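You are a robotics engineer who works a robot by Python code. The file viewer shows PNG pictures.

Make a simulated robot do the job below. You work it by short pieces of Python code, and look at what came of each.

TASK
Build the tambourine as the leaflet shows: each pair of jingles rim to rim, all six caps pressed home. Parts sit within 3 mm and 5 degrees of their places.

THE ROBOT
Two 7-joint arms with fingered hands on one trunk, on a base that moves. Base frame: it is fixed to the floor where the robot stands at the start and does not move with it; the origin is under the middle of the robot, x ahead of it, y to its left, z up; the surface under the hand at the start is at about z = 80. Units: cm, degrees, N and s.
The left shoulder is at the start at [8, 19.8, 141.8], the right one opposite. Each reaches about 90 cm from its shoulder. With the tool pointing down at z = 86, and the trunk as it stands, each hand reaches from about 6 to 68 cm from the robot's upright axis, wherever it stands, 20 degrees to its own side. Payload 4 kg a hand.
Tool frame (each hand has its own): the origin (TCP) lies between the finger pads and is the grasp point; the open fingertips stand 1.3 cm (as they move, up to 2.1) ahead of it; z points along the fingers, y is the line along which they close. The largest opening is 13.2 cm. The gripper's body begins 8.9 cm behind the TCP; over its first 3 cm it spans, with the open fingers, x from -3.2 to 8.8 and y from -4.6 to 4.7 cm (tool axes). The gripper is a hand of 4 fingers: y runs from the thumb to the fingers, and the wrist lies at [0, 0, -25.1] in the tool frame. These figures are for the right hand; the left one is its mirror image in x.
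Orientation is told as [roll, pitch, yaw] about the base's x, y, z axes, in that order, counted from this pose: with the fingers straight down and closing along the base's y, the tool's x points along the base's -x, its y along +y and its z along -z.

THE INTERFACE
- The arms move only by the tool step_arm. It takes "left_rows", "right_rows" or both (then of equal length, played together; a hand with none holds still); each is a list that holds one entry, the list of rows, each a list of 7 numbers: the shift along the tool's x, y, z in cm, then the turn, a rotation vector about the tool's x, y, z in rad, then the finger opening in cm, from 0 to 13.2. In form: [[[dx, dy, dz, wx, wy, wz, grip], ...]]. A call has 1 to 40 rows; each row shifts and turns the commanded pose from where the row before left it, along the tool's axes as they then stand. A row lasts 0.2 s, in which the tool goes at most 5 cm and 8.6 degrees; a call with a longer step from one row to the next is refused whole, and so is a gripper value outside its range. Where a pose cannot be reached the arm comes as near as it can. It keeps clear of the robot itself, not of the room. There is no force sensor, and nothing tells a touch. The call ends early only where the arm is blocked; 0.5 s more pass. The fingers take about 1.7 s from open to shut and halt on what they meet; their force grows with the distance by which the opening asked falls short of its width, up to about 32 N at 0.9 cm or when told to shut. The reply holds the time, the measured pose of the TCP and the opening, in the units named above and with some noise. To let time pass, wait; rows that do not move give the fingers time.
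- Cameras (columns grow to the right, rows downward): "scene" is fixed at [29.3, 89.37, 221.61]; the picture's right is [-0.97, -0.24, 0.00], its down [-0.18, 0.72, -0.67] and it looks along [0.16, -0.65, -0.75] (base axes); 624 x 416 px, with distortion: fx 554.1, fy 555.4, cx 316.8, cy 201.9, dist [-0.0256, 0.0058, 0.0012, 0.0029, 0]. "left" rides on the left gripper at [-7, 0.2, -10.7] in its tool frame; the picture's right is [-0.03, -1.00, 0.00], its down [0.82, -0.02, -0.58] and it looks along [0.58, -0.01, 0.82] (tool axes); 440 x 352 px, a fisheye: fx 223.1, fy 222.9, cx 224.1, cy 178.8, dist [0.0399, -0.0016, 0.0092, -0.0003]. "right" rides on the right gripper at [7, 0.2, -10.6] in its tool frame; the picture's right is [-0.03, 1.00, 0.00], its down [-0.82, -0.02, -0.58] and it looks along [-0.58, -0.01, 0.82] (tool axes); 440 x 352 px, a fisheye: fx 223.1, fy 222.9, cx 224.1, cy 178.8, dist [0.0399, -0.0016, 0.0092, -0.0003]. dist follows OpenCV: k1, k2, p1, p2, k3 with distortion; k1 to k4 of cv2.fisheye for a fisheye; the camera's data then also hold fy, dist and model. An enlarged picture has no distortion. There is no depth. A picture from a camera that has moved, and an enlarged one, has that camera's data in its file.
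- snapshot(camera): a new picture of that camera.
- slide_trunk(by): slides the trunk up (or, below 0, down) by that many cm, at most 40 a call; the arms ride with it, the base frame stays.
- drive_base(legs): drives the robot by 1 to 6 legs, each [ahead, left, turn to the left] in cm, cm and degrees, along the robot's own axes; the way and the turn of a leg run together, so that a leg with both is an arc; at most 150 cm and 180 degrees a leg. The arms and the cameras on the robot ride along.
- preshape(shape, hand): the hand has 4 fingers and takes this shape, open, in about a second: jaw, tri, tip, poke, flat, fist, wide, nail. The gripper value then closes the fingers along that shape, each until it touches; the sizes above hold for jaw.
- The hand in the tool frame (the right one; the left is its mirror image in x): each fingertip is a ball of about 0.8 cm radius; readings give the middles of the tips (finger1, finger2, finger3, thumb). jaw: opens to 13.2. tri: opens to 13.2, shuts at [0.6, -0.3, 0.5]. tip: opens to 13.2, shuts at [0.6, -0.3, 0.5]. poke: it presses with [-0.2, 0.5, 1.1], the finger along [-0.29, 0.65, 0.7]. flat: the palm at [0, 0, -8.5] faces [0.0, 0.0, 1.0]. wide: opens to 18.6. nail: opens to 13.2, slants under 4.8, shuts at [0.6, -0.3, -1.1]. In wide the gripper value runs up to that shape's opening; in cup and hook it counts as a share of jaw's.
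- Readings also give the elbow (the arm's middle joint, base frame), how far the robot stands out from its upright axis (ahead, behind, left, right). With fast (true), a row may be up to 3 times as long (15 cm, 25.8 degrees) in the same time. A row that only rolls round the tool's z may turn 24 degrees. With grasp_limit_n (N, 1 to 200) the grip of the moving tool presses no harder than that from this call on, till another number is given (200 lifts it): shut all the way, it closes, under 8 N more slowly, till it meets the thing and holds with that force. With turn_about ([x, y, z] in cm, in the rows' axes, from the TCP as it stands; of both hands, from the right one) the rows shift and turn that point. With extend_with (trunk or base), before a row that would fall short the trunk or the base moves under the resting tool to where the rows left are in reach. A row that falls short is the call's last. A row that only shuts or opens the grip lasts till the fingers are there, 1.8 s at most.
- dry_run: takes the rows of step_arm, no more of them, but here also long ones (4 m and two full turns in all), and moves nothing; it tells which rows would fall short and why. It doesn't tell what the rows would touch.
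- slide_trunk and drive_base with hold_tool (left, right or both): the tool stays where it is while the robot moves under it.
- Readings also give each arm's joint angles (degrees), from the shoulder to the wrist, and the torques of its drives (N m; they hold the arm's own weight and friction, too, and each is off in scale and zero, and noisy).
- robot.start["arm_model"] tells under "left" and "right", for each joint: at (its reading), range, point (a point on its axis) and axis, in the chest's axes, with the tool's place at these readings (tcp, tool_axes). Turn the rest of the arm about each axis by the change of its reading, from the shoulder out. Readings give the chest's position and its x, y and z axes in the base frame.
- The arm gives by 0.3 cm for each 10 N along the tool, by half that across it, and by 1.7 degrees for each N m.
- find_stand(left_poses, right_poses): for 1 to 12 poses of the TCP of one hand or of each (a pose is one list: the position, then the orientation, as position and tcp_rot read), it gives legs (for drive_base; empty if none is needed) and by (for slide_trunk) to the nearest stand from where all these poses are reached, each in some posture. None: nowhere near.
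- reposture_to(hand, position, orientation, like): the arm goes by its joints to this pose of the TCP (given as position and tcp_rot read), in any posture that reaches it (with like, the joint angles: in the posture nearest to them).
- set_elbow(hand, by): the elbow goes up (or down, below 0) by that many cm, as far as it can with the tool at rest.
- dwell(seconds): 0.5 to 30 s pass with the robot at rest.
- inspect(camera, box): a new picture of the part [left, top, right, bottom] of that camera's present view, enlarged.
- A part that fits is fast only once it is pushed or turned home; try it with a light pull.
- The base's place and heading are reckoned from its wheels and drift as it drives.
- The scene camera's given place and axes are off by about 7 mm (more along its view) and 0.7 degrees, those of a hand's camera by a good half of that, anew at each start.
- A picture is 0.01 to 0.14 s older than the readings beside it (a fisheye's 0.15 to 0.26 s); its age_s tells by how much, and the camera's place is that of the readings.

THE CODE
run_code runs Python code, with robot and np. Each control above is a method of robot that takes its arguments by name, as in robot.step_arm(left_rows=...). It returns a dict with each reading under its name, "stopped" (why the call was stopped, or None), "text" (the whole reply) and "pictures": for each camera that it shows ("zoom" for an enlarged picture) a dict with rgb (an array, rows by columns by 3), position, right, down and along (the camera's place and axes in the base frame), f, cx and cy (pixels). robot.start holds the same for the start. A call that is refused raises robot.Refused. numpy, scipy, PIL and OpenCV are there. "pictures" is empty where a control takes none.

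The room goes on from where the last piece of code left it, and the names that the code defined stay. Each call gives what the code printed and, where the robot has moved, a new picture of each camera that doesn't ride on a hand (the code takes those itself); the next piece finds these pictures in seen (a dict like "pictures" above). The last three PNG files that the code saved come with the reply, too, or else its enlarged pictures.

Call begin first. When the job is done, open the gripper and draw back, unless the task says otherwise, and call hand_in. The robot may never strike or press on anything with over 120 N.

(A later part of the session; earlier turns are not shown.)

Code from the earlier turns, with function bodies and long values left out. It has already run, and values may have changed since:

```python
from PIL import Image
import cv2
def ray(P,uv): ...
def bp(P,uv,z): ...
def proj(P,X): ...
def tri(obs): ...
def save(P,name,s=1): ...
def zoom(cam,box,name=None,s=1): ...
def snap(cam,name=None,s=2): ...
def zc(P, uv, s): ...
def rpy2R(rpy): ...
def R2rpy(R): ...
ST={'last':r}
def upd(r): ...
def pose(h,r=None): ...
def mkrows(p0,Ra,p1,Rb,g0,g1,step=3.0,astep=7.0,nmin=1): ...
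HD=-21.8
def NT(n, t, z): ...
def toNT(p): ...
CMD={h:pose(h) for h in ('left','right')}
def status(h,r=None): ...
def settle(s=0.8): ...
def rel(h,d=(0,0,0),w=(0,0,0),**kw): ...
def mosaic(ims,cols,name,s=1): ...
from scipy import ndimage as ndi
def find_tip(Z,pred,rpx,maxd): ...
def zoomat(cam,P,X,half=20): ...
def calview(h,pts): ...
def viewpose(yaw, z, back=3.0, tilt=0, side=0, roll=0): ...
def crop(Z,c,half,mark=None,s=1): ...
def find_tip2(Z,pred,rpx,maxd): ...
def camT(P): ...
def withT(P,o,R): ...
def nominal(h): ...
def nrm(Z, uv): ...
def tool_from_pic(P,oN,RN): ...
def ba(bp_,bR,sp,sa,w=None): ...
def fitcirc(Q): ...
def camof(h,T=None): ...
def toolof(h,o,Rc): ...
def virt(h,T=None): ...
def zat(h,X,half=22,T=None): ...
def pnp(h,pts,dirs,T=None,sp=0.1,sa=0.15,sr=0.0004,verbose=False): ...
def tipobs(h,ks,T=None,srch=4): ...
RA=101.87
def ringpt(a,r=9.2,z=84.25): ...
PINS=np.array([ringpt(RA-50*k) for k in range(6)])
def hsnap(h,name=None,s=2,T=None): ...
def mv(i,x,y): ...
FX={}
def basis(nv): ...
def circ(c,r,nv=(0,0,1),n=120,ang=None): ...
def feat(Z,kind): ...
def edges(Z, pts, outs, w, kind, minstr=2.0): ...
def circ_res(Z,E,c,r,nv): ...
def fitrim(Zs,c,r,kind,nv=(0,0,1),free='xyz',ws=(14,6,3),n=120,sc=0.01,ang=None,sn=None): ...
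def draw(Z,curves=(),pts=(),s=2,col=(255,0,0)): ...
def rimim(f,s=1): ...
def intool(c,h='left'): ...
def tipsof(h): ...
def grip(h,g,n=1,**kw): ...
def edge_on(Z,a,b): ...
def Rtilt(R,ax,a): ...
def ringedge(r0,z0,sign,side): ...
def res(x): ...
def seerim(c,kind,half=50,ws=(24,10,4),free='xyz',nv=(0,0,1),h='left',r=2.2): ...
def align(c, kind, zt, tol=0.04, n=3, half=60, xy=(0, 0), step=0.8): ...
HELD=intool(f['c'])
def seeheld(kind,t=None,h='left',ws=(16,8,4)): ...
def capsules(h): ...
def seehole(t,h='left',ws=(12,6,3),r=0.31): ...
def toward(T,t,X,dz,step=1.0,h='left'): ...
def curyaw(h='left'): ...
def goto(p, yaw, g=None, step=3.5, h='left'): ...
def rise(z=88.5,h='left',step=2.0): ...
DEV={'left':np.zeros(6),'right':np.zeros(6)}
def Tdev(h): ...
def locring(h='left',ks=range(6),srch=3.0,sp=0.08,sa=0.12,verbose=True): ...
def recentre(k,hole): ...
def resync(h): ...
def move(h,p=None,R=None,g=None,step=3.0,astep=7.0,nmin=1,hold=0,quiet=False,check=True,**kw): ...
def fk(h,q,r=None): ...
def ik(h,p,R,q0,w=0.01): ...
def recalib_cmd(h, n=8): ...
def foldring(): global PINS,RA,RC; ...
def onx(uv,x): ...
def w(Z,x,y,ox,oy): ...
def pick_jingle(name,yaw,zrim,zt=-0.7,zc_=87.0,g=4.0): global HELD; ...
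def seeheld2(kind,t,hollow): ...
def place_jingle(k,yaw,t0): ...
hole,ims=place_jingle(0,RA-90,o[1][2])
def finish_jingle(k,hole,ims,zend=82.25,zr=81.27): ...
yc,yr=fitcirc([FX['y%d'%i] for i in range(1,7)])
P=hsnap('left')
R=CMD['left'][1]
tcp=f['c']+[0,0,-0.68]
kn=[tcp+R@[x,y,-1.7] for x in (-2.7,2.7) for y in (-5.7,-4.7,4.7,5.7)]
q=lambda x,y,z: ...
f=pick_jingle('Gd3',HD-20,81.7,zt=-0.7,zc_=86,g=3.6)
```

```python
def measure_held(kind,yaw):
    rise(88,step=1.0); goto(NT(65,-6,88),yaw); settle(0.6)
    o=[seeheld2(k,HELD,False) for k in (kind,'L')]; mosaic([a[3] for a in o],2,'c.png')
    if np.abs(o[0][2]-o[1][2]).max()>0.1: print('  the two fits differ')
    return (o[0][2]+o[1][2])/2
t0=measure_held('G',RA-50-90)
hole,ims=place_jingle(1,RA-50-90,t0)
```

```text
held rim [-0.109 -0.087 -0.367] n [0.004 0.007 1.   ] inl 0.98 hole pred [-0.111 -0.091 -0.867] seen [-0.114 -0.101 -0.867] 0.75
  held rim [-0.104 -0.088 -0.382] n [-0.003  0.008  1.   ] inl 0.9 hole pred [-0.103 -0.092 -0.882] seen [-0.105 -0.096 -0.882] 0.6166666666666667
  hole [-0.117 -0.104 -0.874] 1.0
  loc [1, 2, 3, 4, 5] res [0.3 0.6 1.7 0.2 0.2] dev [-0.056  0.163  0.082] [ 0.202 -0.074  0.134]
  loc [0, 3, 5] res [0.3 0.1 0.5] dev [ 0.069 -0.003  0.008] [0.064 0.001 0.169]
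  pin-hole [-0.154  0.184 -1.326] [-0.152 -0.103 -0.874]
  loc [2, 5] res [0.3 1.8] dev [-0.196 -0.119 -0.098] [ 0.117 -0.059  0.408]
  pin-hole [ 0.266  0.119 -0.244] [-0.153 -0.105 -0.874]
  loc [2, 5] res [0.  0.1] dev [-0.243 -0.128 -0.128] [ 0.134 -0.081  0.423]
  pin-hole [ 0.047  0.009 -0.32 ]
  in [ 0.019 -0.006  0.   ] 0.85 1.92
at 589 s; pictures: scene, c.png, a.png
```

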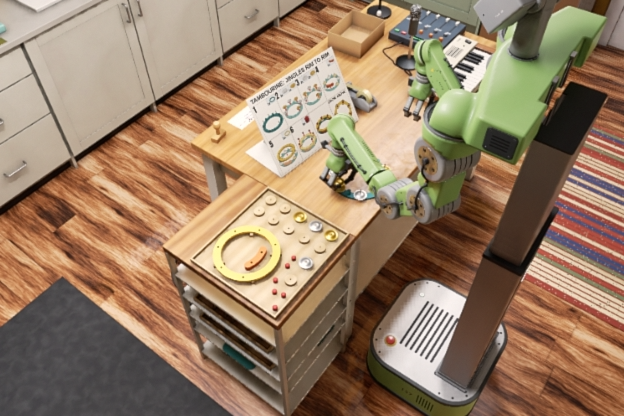

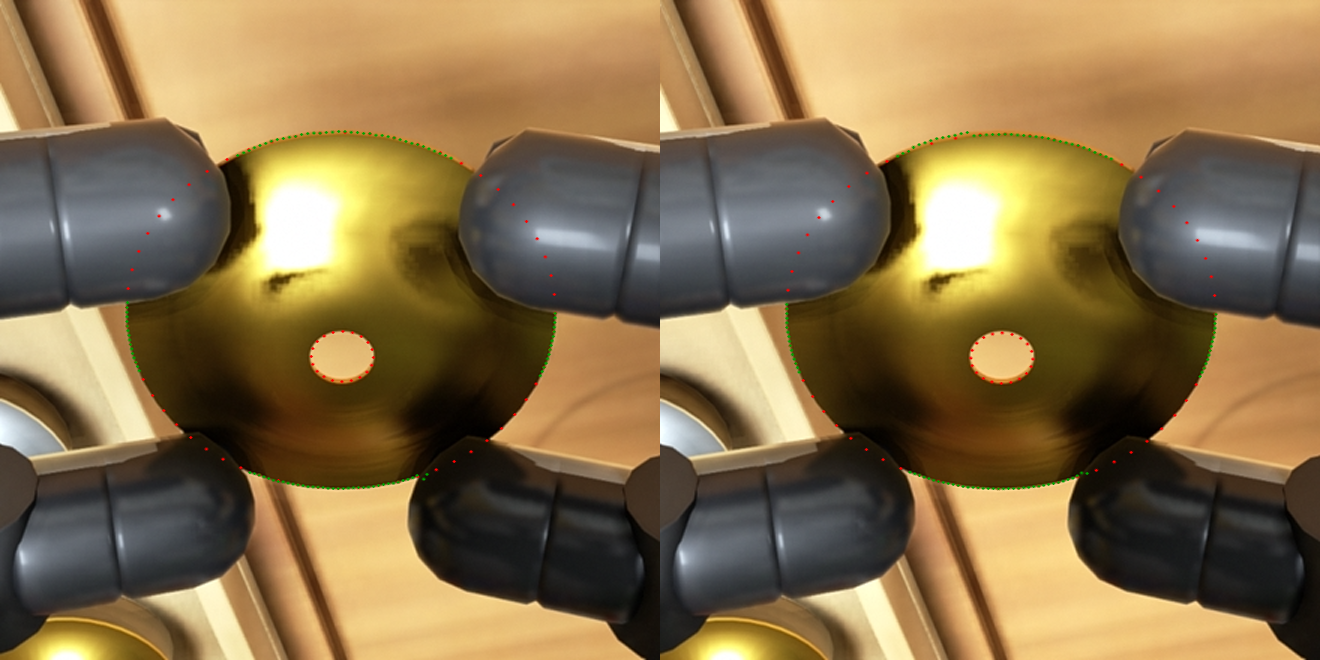

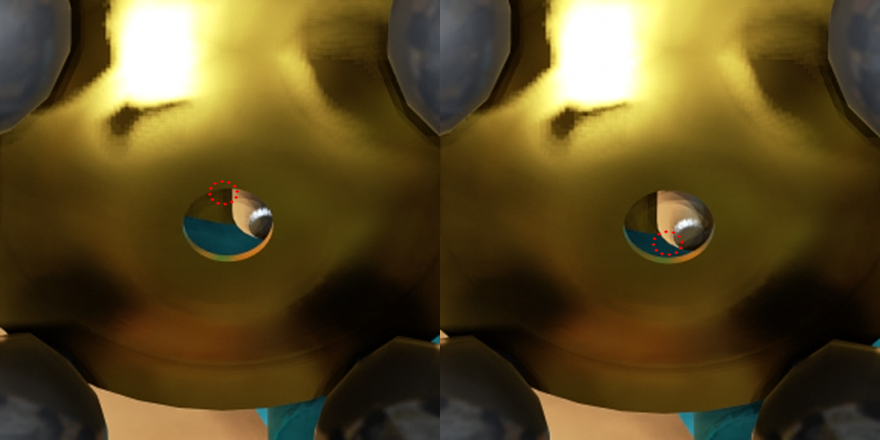

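```python
print(pose('left')[0]-CMD['left'][0],tipsof('left'))
rel('left',(0,0,1.0),step=0.4); settle(0.6)
g=seehole(hole); print(g['t'],g['inl'])
DEV['left']=np.r_[0.0,0.05,0.04,0,0,0.003]
T,ims,n=locring(ks=[0,2,3,4,5],srch=5,sp=0.15,sa=0.2)
P=hsnap('left',T=T); save(draw(P,[PINS],s=2.5),'a.png'); mosaic([cv2.resize(i,(220,220)) for i in ims]+[cv2.resize(rimim(g),(220,220))],6,'b.png')
```

```text
[ 0.065 -0.019  0.286] [[-1.77  1.72 -1.17]
 [ 1.77  1.57 -1.15]
 [ 1.84 -1.55 -1.13]
 [-1.82 -1.92 -1.16]]
left pos [ 52.19 -37.77  84.25] NT [ 62.539 -15.469  84.25 ] rpy [0.1, 0.0, -38.0] grip 1.86 err [ 0.105  0.081 -0.004] [ 0.079 -0.062 -0.015] j [-24.3, 2.1, 32.1, 69.2, 133.1, 129.8, -128.7] stopped None t 590.0
[-0.157 -0.113 -0.874] 1.0
  loc [0, 3, 5] res [0.1 0.1 0. ] dev [ 0.035 -0.048 -0.002] [0.14  0.123 0.432]
at 591 s; pictures: scene, a.png, b.png
```

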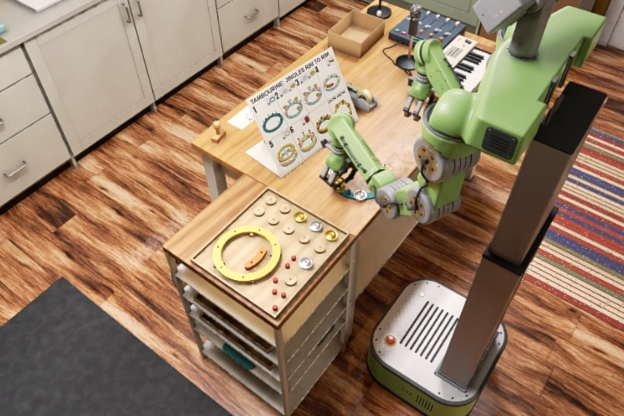

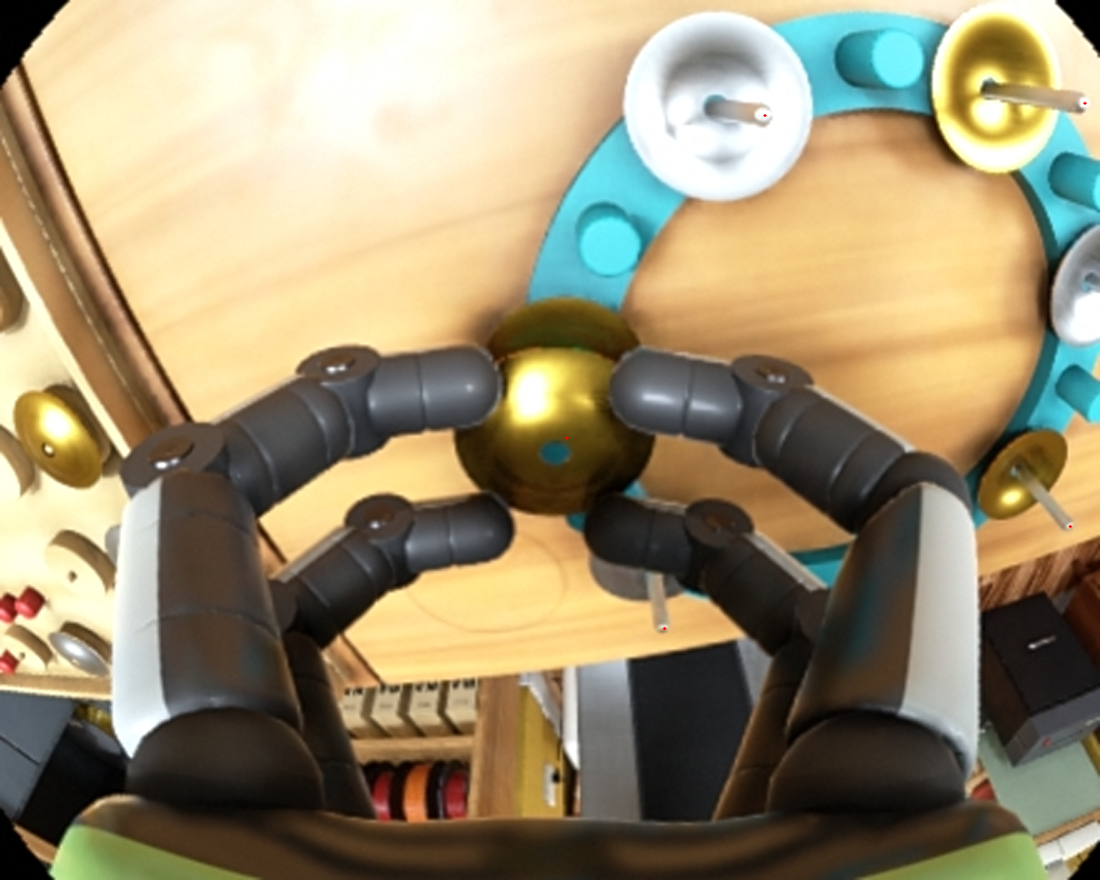

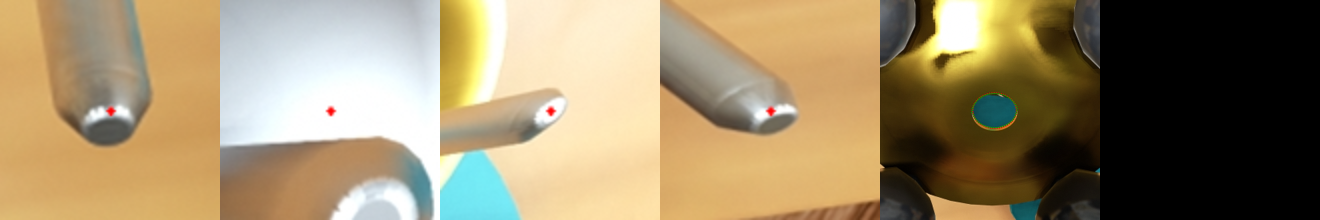

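```python
def find_tip3(Z,pred,rpx,maxd):
    a=Z['rgb'].astype(np.float32); w=a.min(2)
    c=ndi.gaussian_filter(w,rpx*0.55); s=ndi.gaussian_filter(w,rpx*0.25)
    H,W=w.shape; yy,xx=np.mgrid[:H,:W].astype(np.float32)
    ring=[]
    for t in np.arange(12)*np.pi/6:
        ring.append(np.min([cv2.remap(s,xx+np.float32(k*rpx*np.cos(t)),yy+np.float32(k*rpx*np.sin(t)),cv2.INTER_LINEAR,borderMode=cv2.BORDER_REPLICATE) for k in (1.15,1.5,1.85)],0))
    ring=np.sort(np.array(ring),0); resp=c-ring[-3:].mean(0)
    m=np.hypot(xx-pred[0],yy-pred[1])<maxd
    if not m.any(): return None
    k=np.argmax(np.where(m,resp,-1e9)); y0,x0=divmod(k,W)
    if resp[y0,x0]<22: return None
    return np.array([x0,y0],float),resp[y0,x0]
def tipobs(h,ks,T=None,srch=4):
    pts=[];dirs=[];ims=[];kk=[]
    for k in ks:
        X=PINS[k]; Z=zat(h,X,22,T)
        if Z is None: continue
        dep=(X-Z['position'])@Z['along']; rpx=0.12*Z['f']/dep; pr=proj(Z,X)
        f=find_tip3(Z,pr,rpx,rpx*srch)
        if f is None: continue
        u=f[0]; f2=find_tip2(Z,u,rpx*1.04,rpx*1.0)
        if f2 and np.linalg.norm(f2[0]-u)<rpx*0.8: u=f2[0]
        pts.append(X);dirs.append(nrm(Z,u));ims.append(crop(Z,u,55,[u]));kk.append(k)
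    return pts,dirs,ims,kk
def approach(k,hole,dzs=(0.35,),n_it=3):
    X=PINS[k]; others=[i for i in range(6) if i!=k]
    for dz in list(dzs)+[dzs[-1]]*(n_it-1):
        T=Tdev('left'); toward(T,hole,X,dz,step=0.5 if dz<1 else 1.5); T,tims,n=locring(ks=others); g=seehole(hole)
        if g['inl']>0.6: hole=g['t']
        err=X-(T[0]+T[1]@hole); print('  pin-hole',err,hole)
        if dz==dzs[-1] and np.hypot(*err[:2])<0.06: break
    mosaic([draw(withT(g['Z'],*camof('left',T)),[circ(X,0.1,n=12)],s=1)]+[cv2.resize(i,(220,220)) for i in tims],5,'a.png')
    return hole
def insert(k,hole,dz=-0.25):
    X=PINS[k]; T=Tdev('left'); toward(T,hole,X,dz,step=0.15); T=Tdev('left'); g=seehole(hole); print('  in',g['t']-hole,g['inl'],ST['last']['left_grip_width'])
    Z=withT(g['Z'],*camof('left',T)); im=draw(Z,[circ(X,0.1,n=12)],s=1); save(im,'a.png',1.3)
    dep=(X-Z['position'])@Z['along']; rpx=0.12*Z['f']/dep; hc=proj(Z,T[0]+T[1]@hole)
    return [im]
T,_,n=locring(ks=[0,2,3,4,5],srch=4)
hole=approach(1,g['t'])
```

```text
loc [0, 2, 5] res [0.6 0.2 0.5] dev [ 0.008 -0.053 -0.027] [-0.017  0.144  0.387]
  loc [0, 2, 5] res [0.4 0.2 0.4] dev [-0.033 -0.051  0.037] [-0.016  0.11   0.398]
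  pin-hole [ 0.037  0.001 -0.414] [-0.162 -0.113 -0.874]
at 592 s; pictures: scene
```

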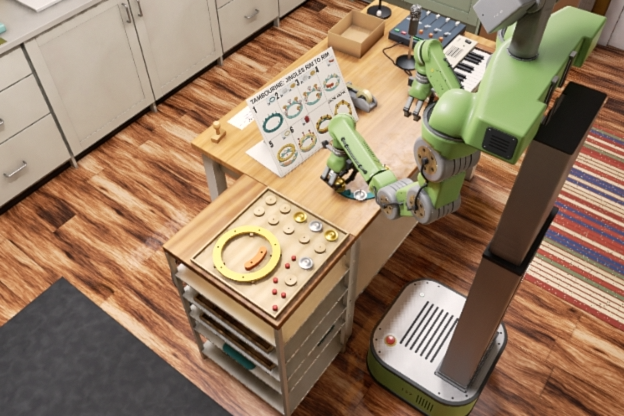

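```python
import os; print(os.path.getsize('a.png'),Image.open('a.png').size)
def through(k,hole,name='a.png'):
    g=seehole(hole); im=draw(withT(g['Z'],*camof('left',Tdev('left'))),[circ(PINS[k],0.1,n=12)],s=1.3); save(im,name); return im
through(1,hole,'b.png');
```

```text
344070 (2200, 440)
at 592 s; pictures: b.png
```

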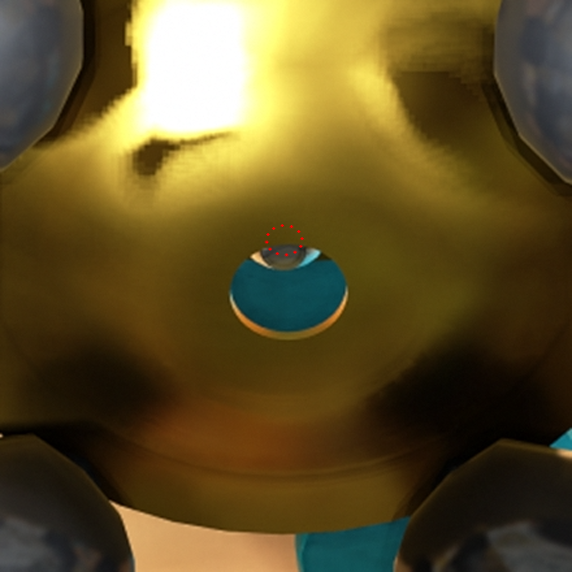

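```python
ims=insert(1,hole)
```

```text
in [ 0.022 -0.005  0.   ] 0.8666666666666667 1.86
at 594 s; pictures: scene, a.png
```

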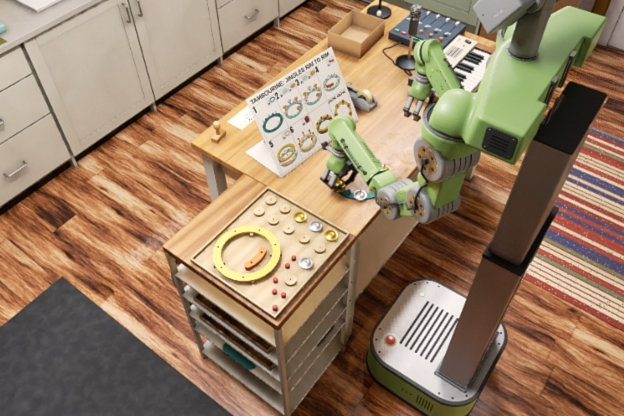

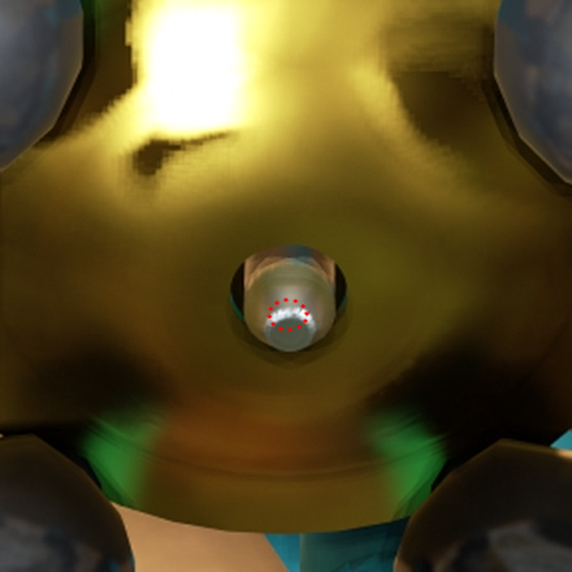

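```python
finish_jingle(1,hole,ims)
rise(88.5); goto(NT(58,2,88.5),HD,g=3.6)
f=pick_jingle('Sd3',HD,81.7,zt=-0.7,g=3.6); status('left')
```

```text
placed [ 0.011 -0.041  0.821] tilt 2.5 0.9833333333333333 5
  first [55.234 -4.76  81.515] 1.0
  align [ 0.046 -0.015  0.123] 0.95
  align [-0.015 -0.031  0.273] 0.95
  align [-0.032 -0.042 -0.697] 0.95
  closed [ 1.82  1.81 -1.85 -1.96] 2.2
   [-0.005 -0.051 -0.425] [ 0.015 -0.011  1.   ] 0.6416666666666667
  lifted [ 0.002 -0.057 -0.391] [-0.01  -0.005 -1.   ] 0.6333333333333333 [ 1.81  1.81 -1.85 -1.96] 2.15
left pos [55.1  -4.71 82.  ] NT [52.852 16.274 82.   ] rpy [-0.1, 0.2, -21.9] grip 2.15 err [-0.088  0.081 -0.018] [-0.018  0.223 -0.1  ] j [24.5, -23.8, 45.4, 77.4, 137.4, 123.1, -157.2] stopped None t 613.3
at 613 s; pictures: scene, b.png, a.png
```

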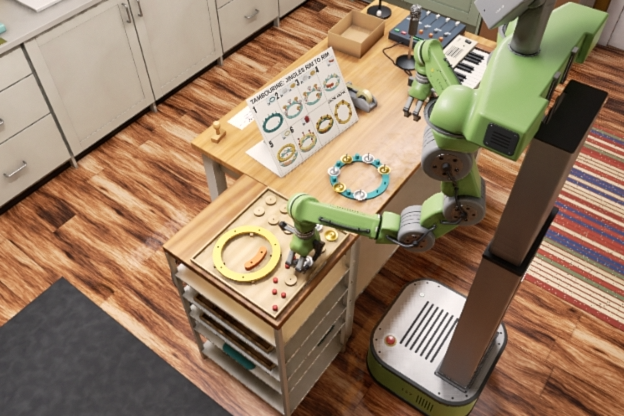

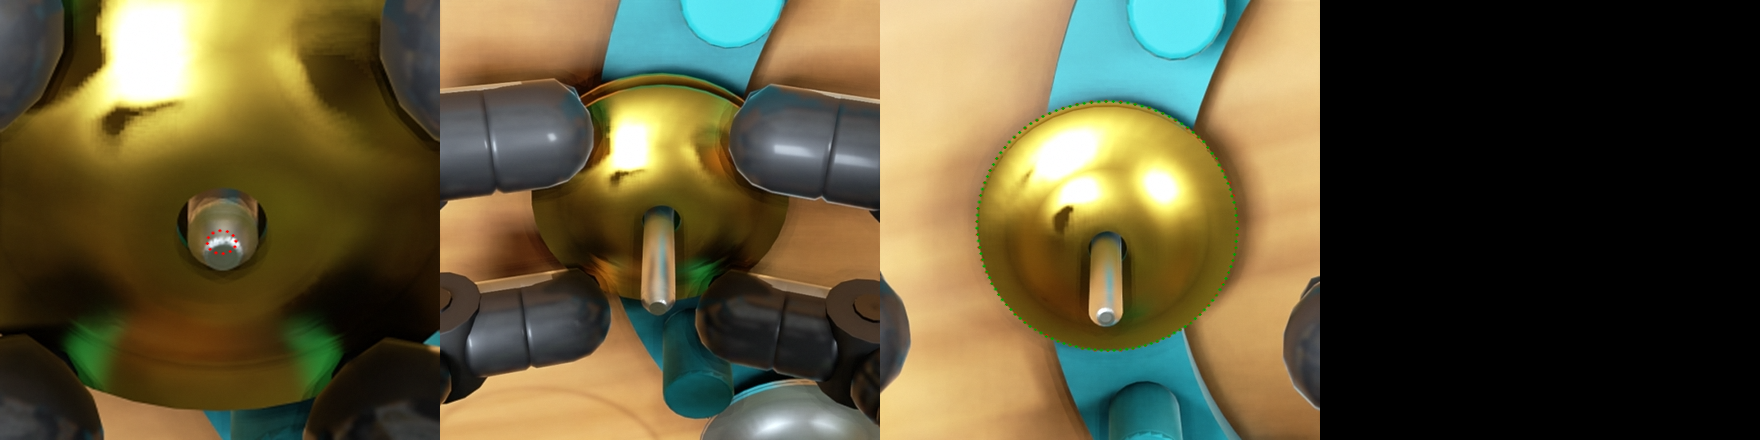

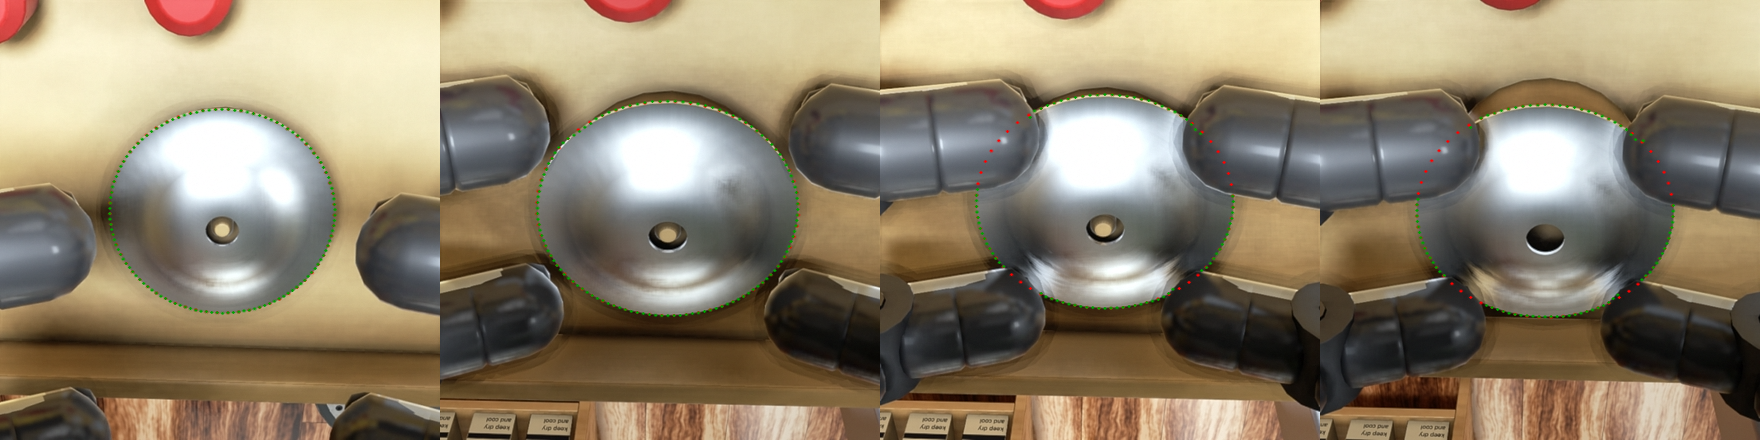

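```python
def hover_jingle(k,yaw,t0):
    X=PINS[k]
    rise(88.5,step=1.5); goto(np.r_[X[:2],89.7],yaw); settle(0.8); DEV['left']=np.zeros(6)
    g=seehole(np.array(t0),ws=(14,6,3)); hole=g['t']; print('  hole',hole,g['inl'])
    if g['inl']<0.4 or np.abs(hole-t0).max()>0.12: save(rimim(g,2),'a.png'); raise RuntimeError('hole fit')
    T,_,n=locring(srch=4.5,sp=0.15,sa=0.2)
    if n<3: raise RuntimeError('few pins')
    hole=approach(k,hole,dzs=(1.4,0.38))
    through(k,hole); return hole
t0=measure_held('S',40)
hole=hover_jingle(2,RA-100+90,t0)
```

```text
held rim [ 0.012 -0.047 -0.345] n [-0.    -0.007  1.   ] inl 0.97 hole pred [ 0.012 -0.043 -0.845] seen [ 0.001 -0.053 -0.845] 0.6833333333333333
  held rim [-0.003 -0.054 -0.373] n [-0.009 -0.003  1.   ] inl 0.98 hole pred [ 0.001 -0.053 -0.873] seen [-0.017 -0.053 -0.873] 0.7333333333333333
  hole [-0.018 -0.054 -0.859] 1.0
  loc [0, 1, 2, 4] res [1.  1.2 0.2 0.4] dev [0.028 0.041 0.077] [0.226 0.111 0.336]
  loc [0, 1, 5] res [0.8 0.4 0.2] dev [-0.017 -0.053  0.068] [0.309 0.053 0.29 ]
  pin-hole [ 0.044  0.094 -1.392] [-0.018 -0.056 -0.859]
  loc [0, 1, 5] res [0.4 0.2 0.2] dev [ 0.022 -0.13   0.138] [0.273 0.093 0.236]
  pin-hole [-0.04   0.079 -0.449] [-0.016 -0.057 -0.859]
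  loc [0, 1, 5] res [0.  0.  0.1] dev [-0.006 -0.174  0.051] [0.291 0.029 0.258]
  pin-hole [ 0.029  0.043 -0.293] [-0.017 -0.056 -0.859]
at 626 s; pictures: scene, c.png, a.png
```

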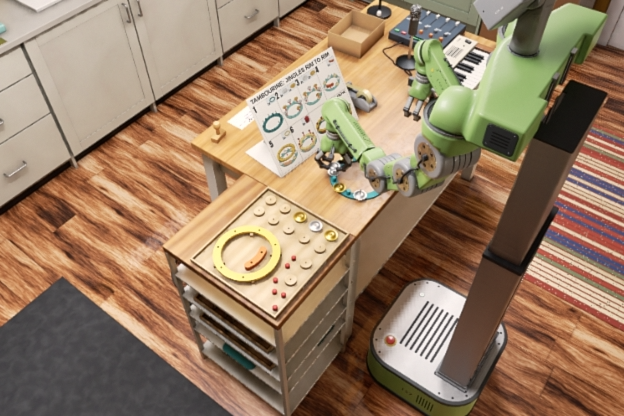

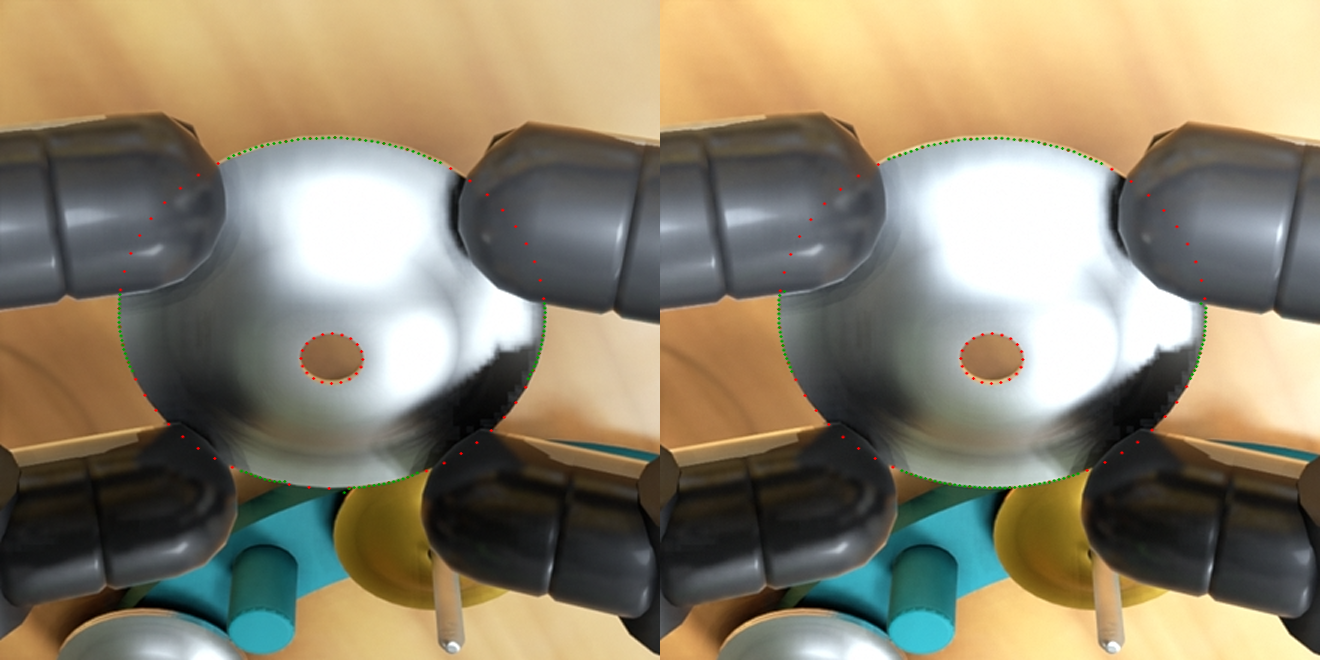

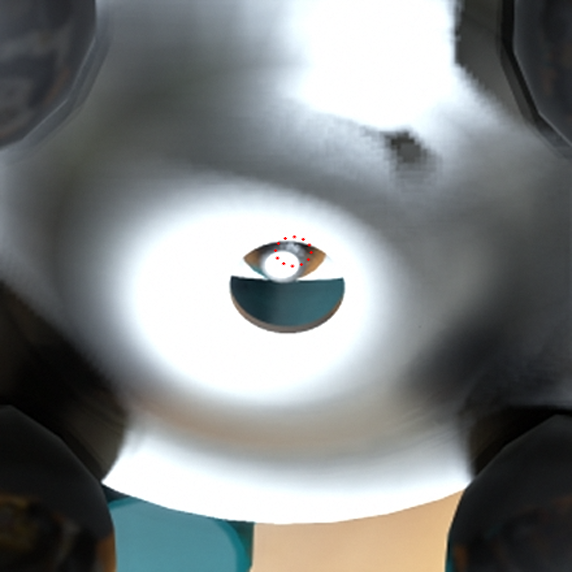

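```python
def insert(k,hole,dz=-0.25,dy=None,dx=0):
    X=PINS[k]; T=Tdev('left'); d=X+[0,0,dz]-(T[0]+T[1]@hole)
    if dy is not None:
        R=CMD['left'][1]; ey=R[:,1]; d=d-ey*(d@ey)+ey*dy+R[:,0]*dx
    rel('left',d,quiet=True,step=0.15); settle(0.6)
    T=Tdev('left'); g=seehole(hole); print('  in',g['t']-hole,g['inl'],ST['last']['left_grip_width'])
    Z=withT(g['Z'],*camof('left',T)); im=draw(Z,[circ(X,0.1,n=12)],s=1); save(im,'a.png',1.3)
    return [im]
ims=insert(2,hole,dy=0.02)
```

```text
in [-0.007  0.002  0.   ] 0.7333333333333333 1.95
at 628 s; pictures: scene, a.png
```

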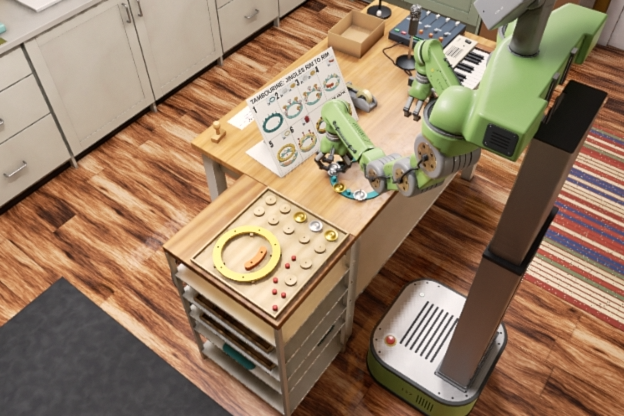

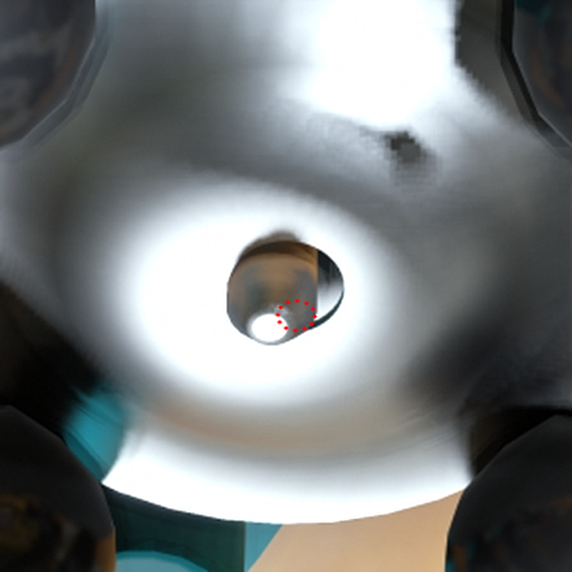

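```python
rel('left',CMD['left'][1][:,1]*0.06+[0,0,-0.2],quiet=True)
finish_jingle(2,hole,ims)
rise(88.5); goto(NT(65,-6,88.5),HD+90,g=3.6)
FX['Gd1'][:2]+=[0.15,0.0]
f=pick_jingle('Gd1',HD+90,81.7,zt=-0.7,g=3.6); status('left')
```

```text
placed [-0.03   0.15   1.171] tilt 2.1 0.9833333333333333 2
  first [ 61.645 -21.896  81.972] 0.725
  align [-0.104  0.01   0.402] 0.59
  align [-0.079  0.008 -0.906] 0.58
  align [ 0.122  0.064 -0.562] 0.57
  closed [ 1.62  1.89 -1.89 -1.81] 2.07
   [ 0.005 -0.08  -0.453] [-0.014 -0.03   0.999] 0.44166666666666665
  lifted [ 0.064 -0.244 -0.384] [ 0.056 -0.007 -0.998] 0.325 [ 1.44  1.68 -1.55 -1.81] 1.81
Traceback (most recent call last):
  File "code98", line 6, in <module>
    f=pick_jingle('Gd1',HD+90,81.7,zt=-0.7,g=3.6); status('left')
  File "code84", line 18, in pick_jingle
    if f['nt'][2]>-0.995 or f['inl']<0.35 or abs(f['t'][2]+0.6)>0.3: raise RuntimeError('bad hold')
                                                                     ^^^^^^^^^^^^^^^^^^^^^^^^^^^^^^
RuntimeError: bad hold
at 647 s; pictures: scene, b.png, a.png
```

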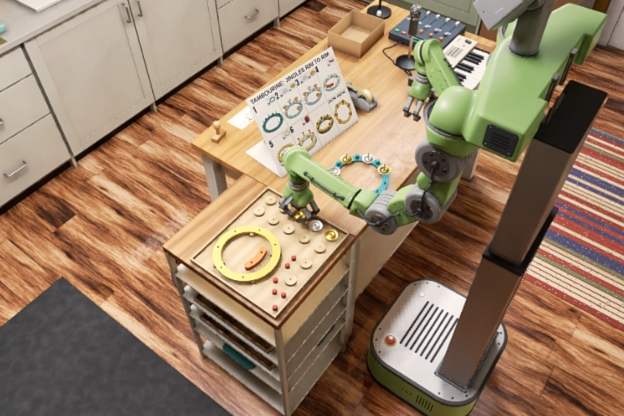

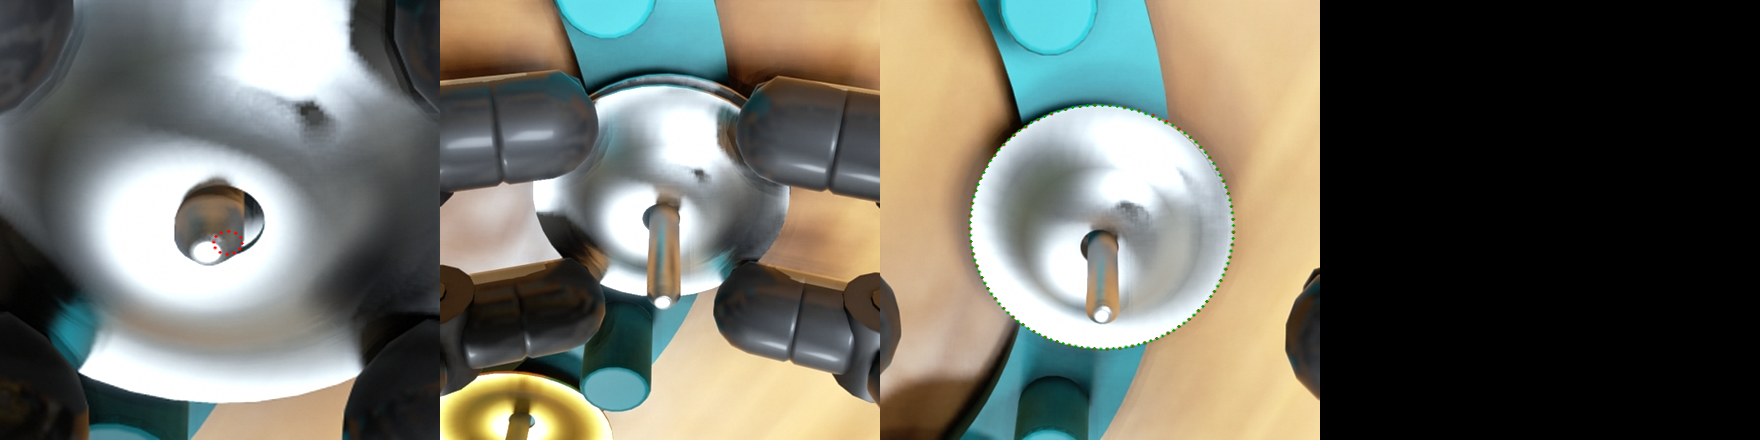

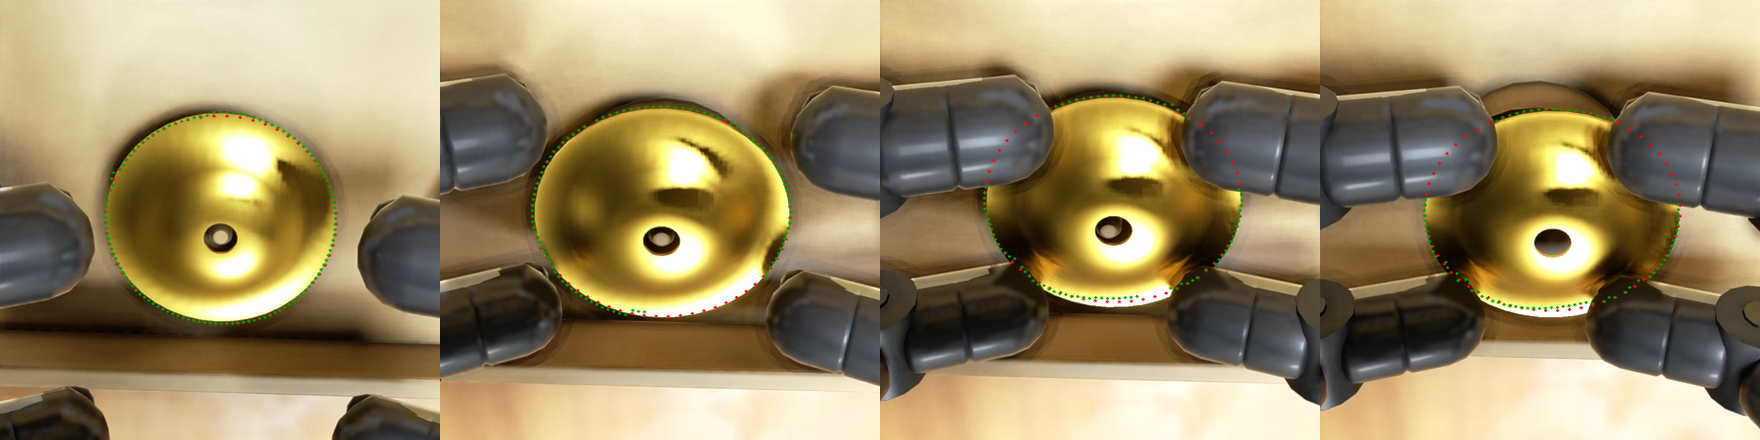

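```python
settle(1.0); print(tipsof('left'),ST['last']['left_grip_width'])
o=seeheld2('L',np.array([0.05,-0.2,-0.38]),False); save(o[3],'a.png')
```

```text
[[-1.83  1.44 -1.07]
 [ 1.74  1.68 -1.09]
 [ 1.83 -1.55 -1.09]
 [-1.76 -1.81 -1.1 ]] 1.81
  held rim [ 0.158 -0.239 -0.365] n [-0.012  0.004  1.   ] inl 0.94 hole pred [ 0.164 -0.241 -0.865] seen [ 0.181 -0.246 -0.865] 0.9833333333333333
at 648 s; pictures: scene, a.png
```

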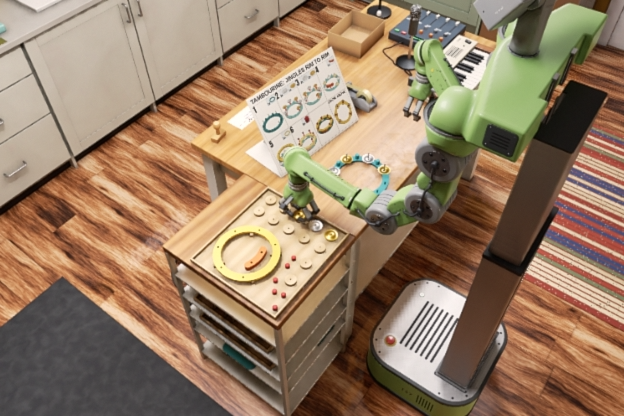

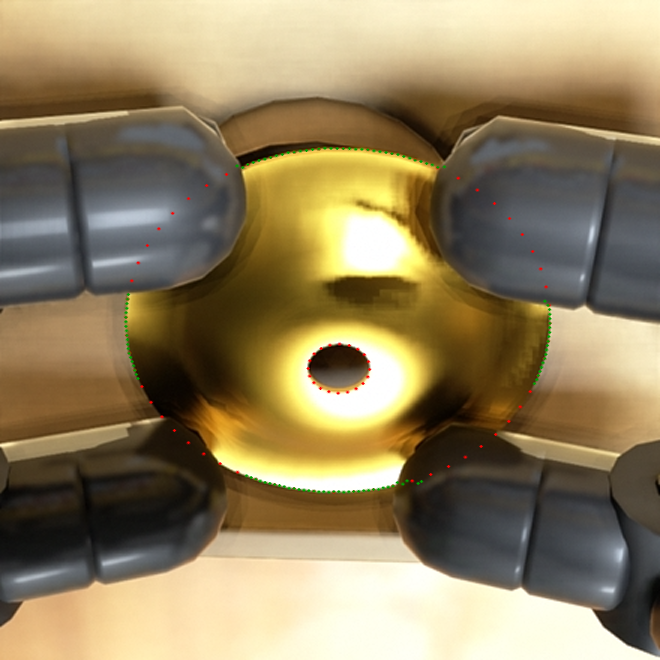

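```python
HELD=o[0]
t0=measure_held('L',RA-150+90)
hole=hover_jingle(3,RA-150+90,t0); status('left')
```

```text
held rim [ 0.155 -0.238 -0.358] n [-0.013  0.008  1.   ] inl 0.84 hole pred [ 0.161 -0.242 -0.858] seen [ 0.136 -0.24  -0.858] 0.7
  held rim [ 0.155 -0.238 -0.357] n [-0.012  0.008  1.   ] inl 0.85 hole pred [ 0.161 -0.242 -0.857] seen [ 0.137 -0.241 -0.857] 0.6833333333333333
  hole [ 0.176 -0.252 -0.857] 0.9833333333333333
  loc [0, 2, 3, 5] res [0.2 0.1 0.4 0.4] dev [ 0.026 -0.146  0.053] [0.182 0.213 0.647]
  loc [2, 4] res [0.1 0.2] dev [ 0.049 -0.017 -0.022] [0.177 0.208 0.529]
  pin-hole [-0.022 -0.135 -1.324] [ 0.174 -0.247 -0.857]
  loc [2, 4] res [0.  0.1] dev [ 0.015  0.    -0.091] [0.176 0.196 0.484]
  pin-hole [ 0.034 -0.015 -0.311] [ 0.175 -0.249 -0.857]
left pos [ 52.25 -51.84  83.7 ] NT [ 67.865 -28.492  83.7  ] rpy [0.1, -0.1, 42.1] grip 1.8 err [-0.052  0.085 -0.096] [ 0.141 -0.007  0.085] j [-34.3, 35.8, 8.0, 47.2, 144.0, 110.8, -27.5] stopped None t 658.5
at 659 s; pictures: scene, c.png, a.png
```

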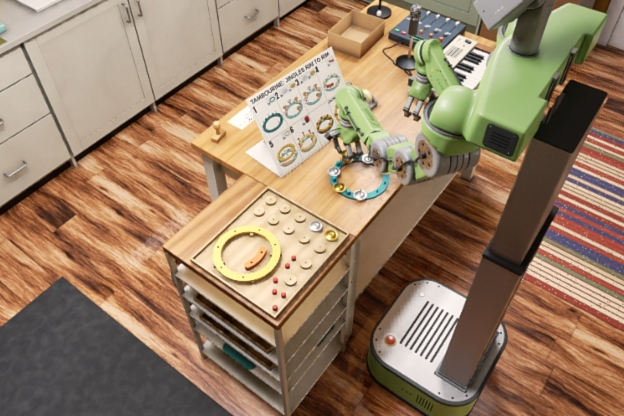

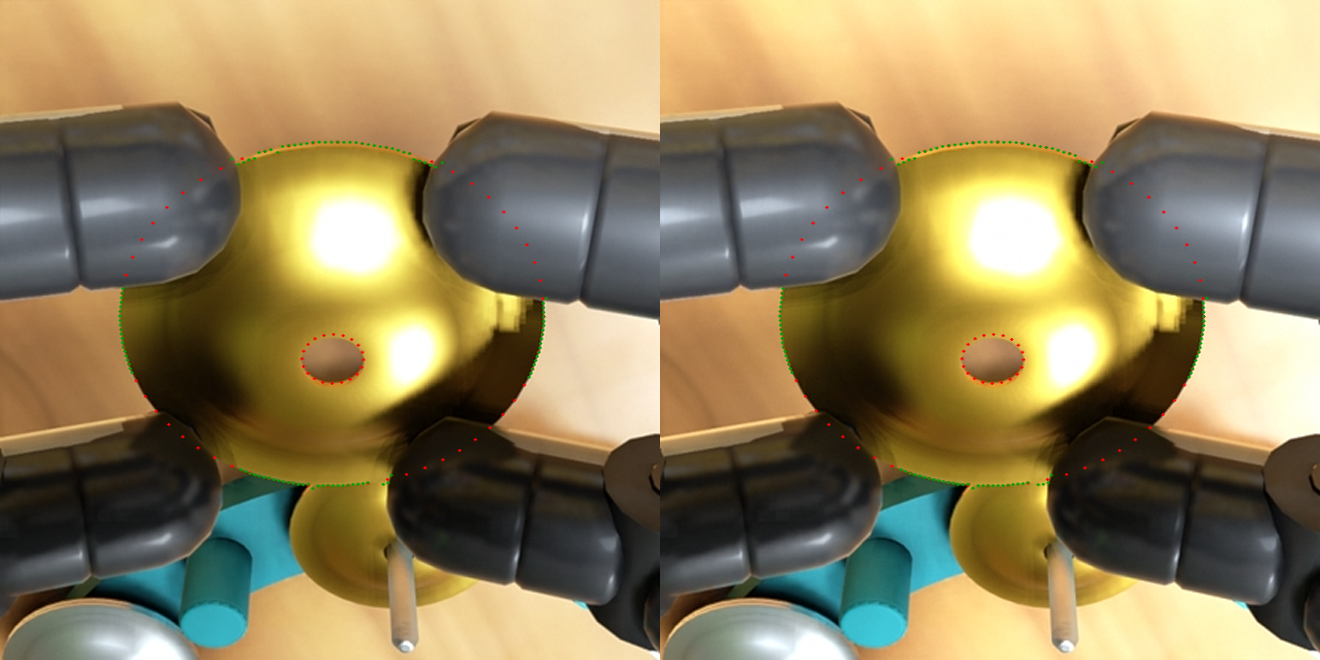

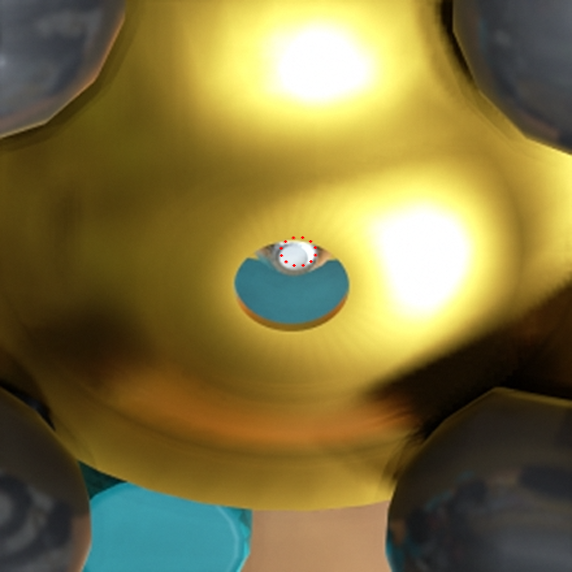

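```python
ims=insert(3,hole,dy=-0.02)
```

```text
in [-0.082 -0.053  0.   ] 0.3333333333333333 1.22
at 660 s; pictures: scene, a.png
```

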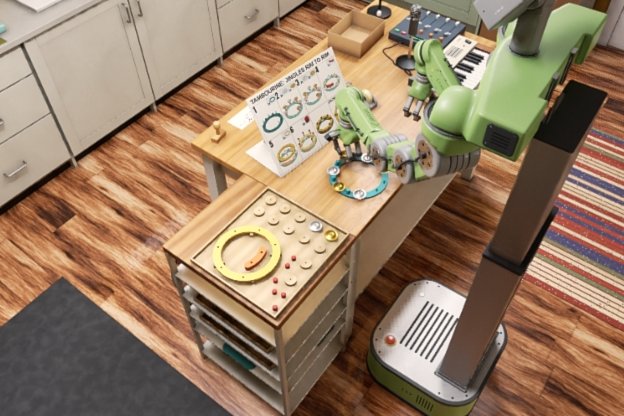

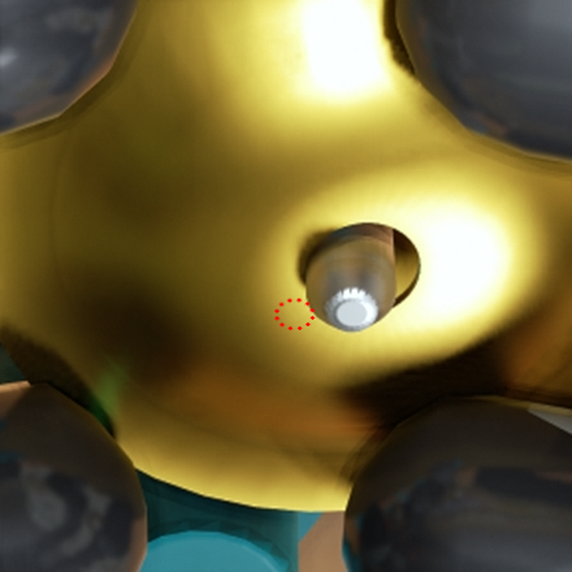

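```python
print(tipsof('left'),pose('left')[0]-CMD['left'][0])
p,R=CMD['left']; save(zat('left',p+R@hole,70),'a.png',1.6); snap('left','b.png')
```

```text
[[-1.81  1.28 -1.05]
 [ 1.81  1.42 -1.11]
 [ 1.87 -1.28 -1.08]
 [-1.88 -1.5  -1.07]] [ 0.053  0.01  -0.175]
at 660 s; pictures: a.png, b.png
```

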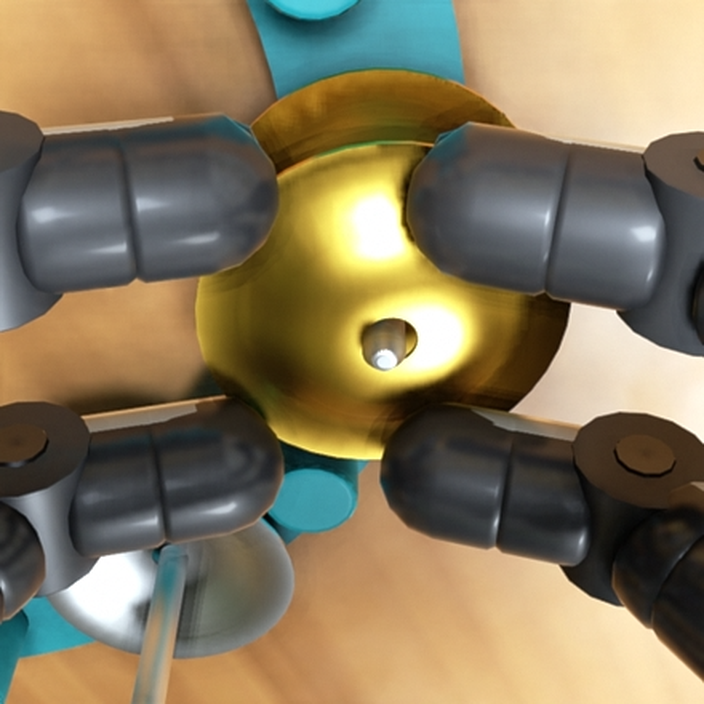

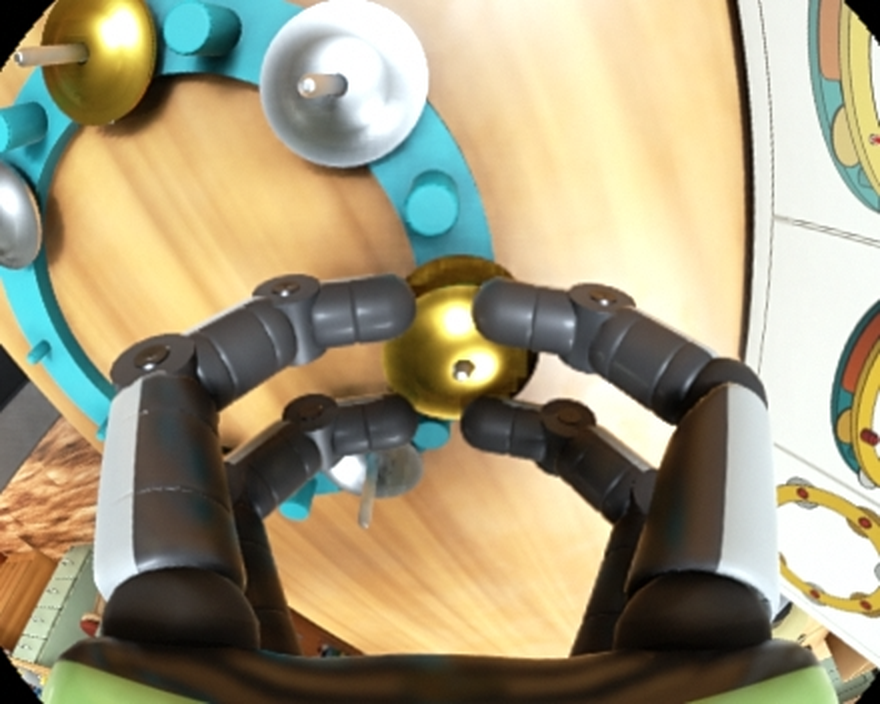

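```python
rel('left',(0,0,-1.1),step=0.3,quiet=True); settle(0.5)
p,R=CMD['left']; ims=[zat('left',p+R@hole,70)['rgb']]; print(tipsof('left'))
grip('left',4.6); settle(0.6); ims.append(zat('left',p+R@hole,70)['rgb'])
mosaic(ims,2,'a.png',1.4)
```

```text
[[-1.79  1.53 -1.08]
 [ 1.8   1.47 -1.11]
 [ 1.8  -1.47 -1.09]
 [-1.85 -1.56 -1.11]]
at 664 s; pictures: scene, a.png
```

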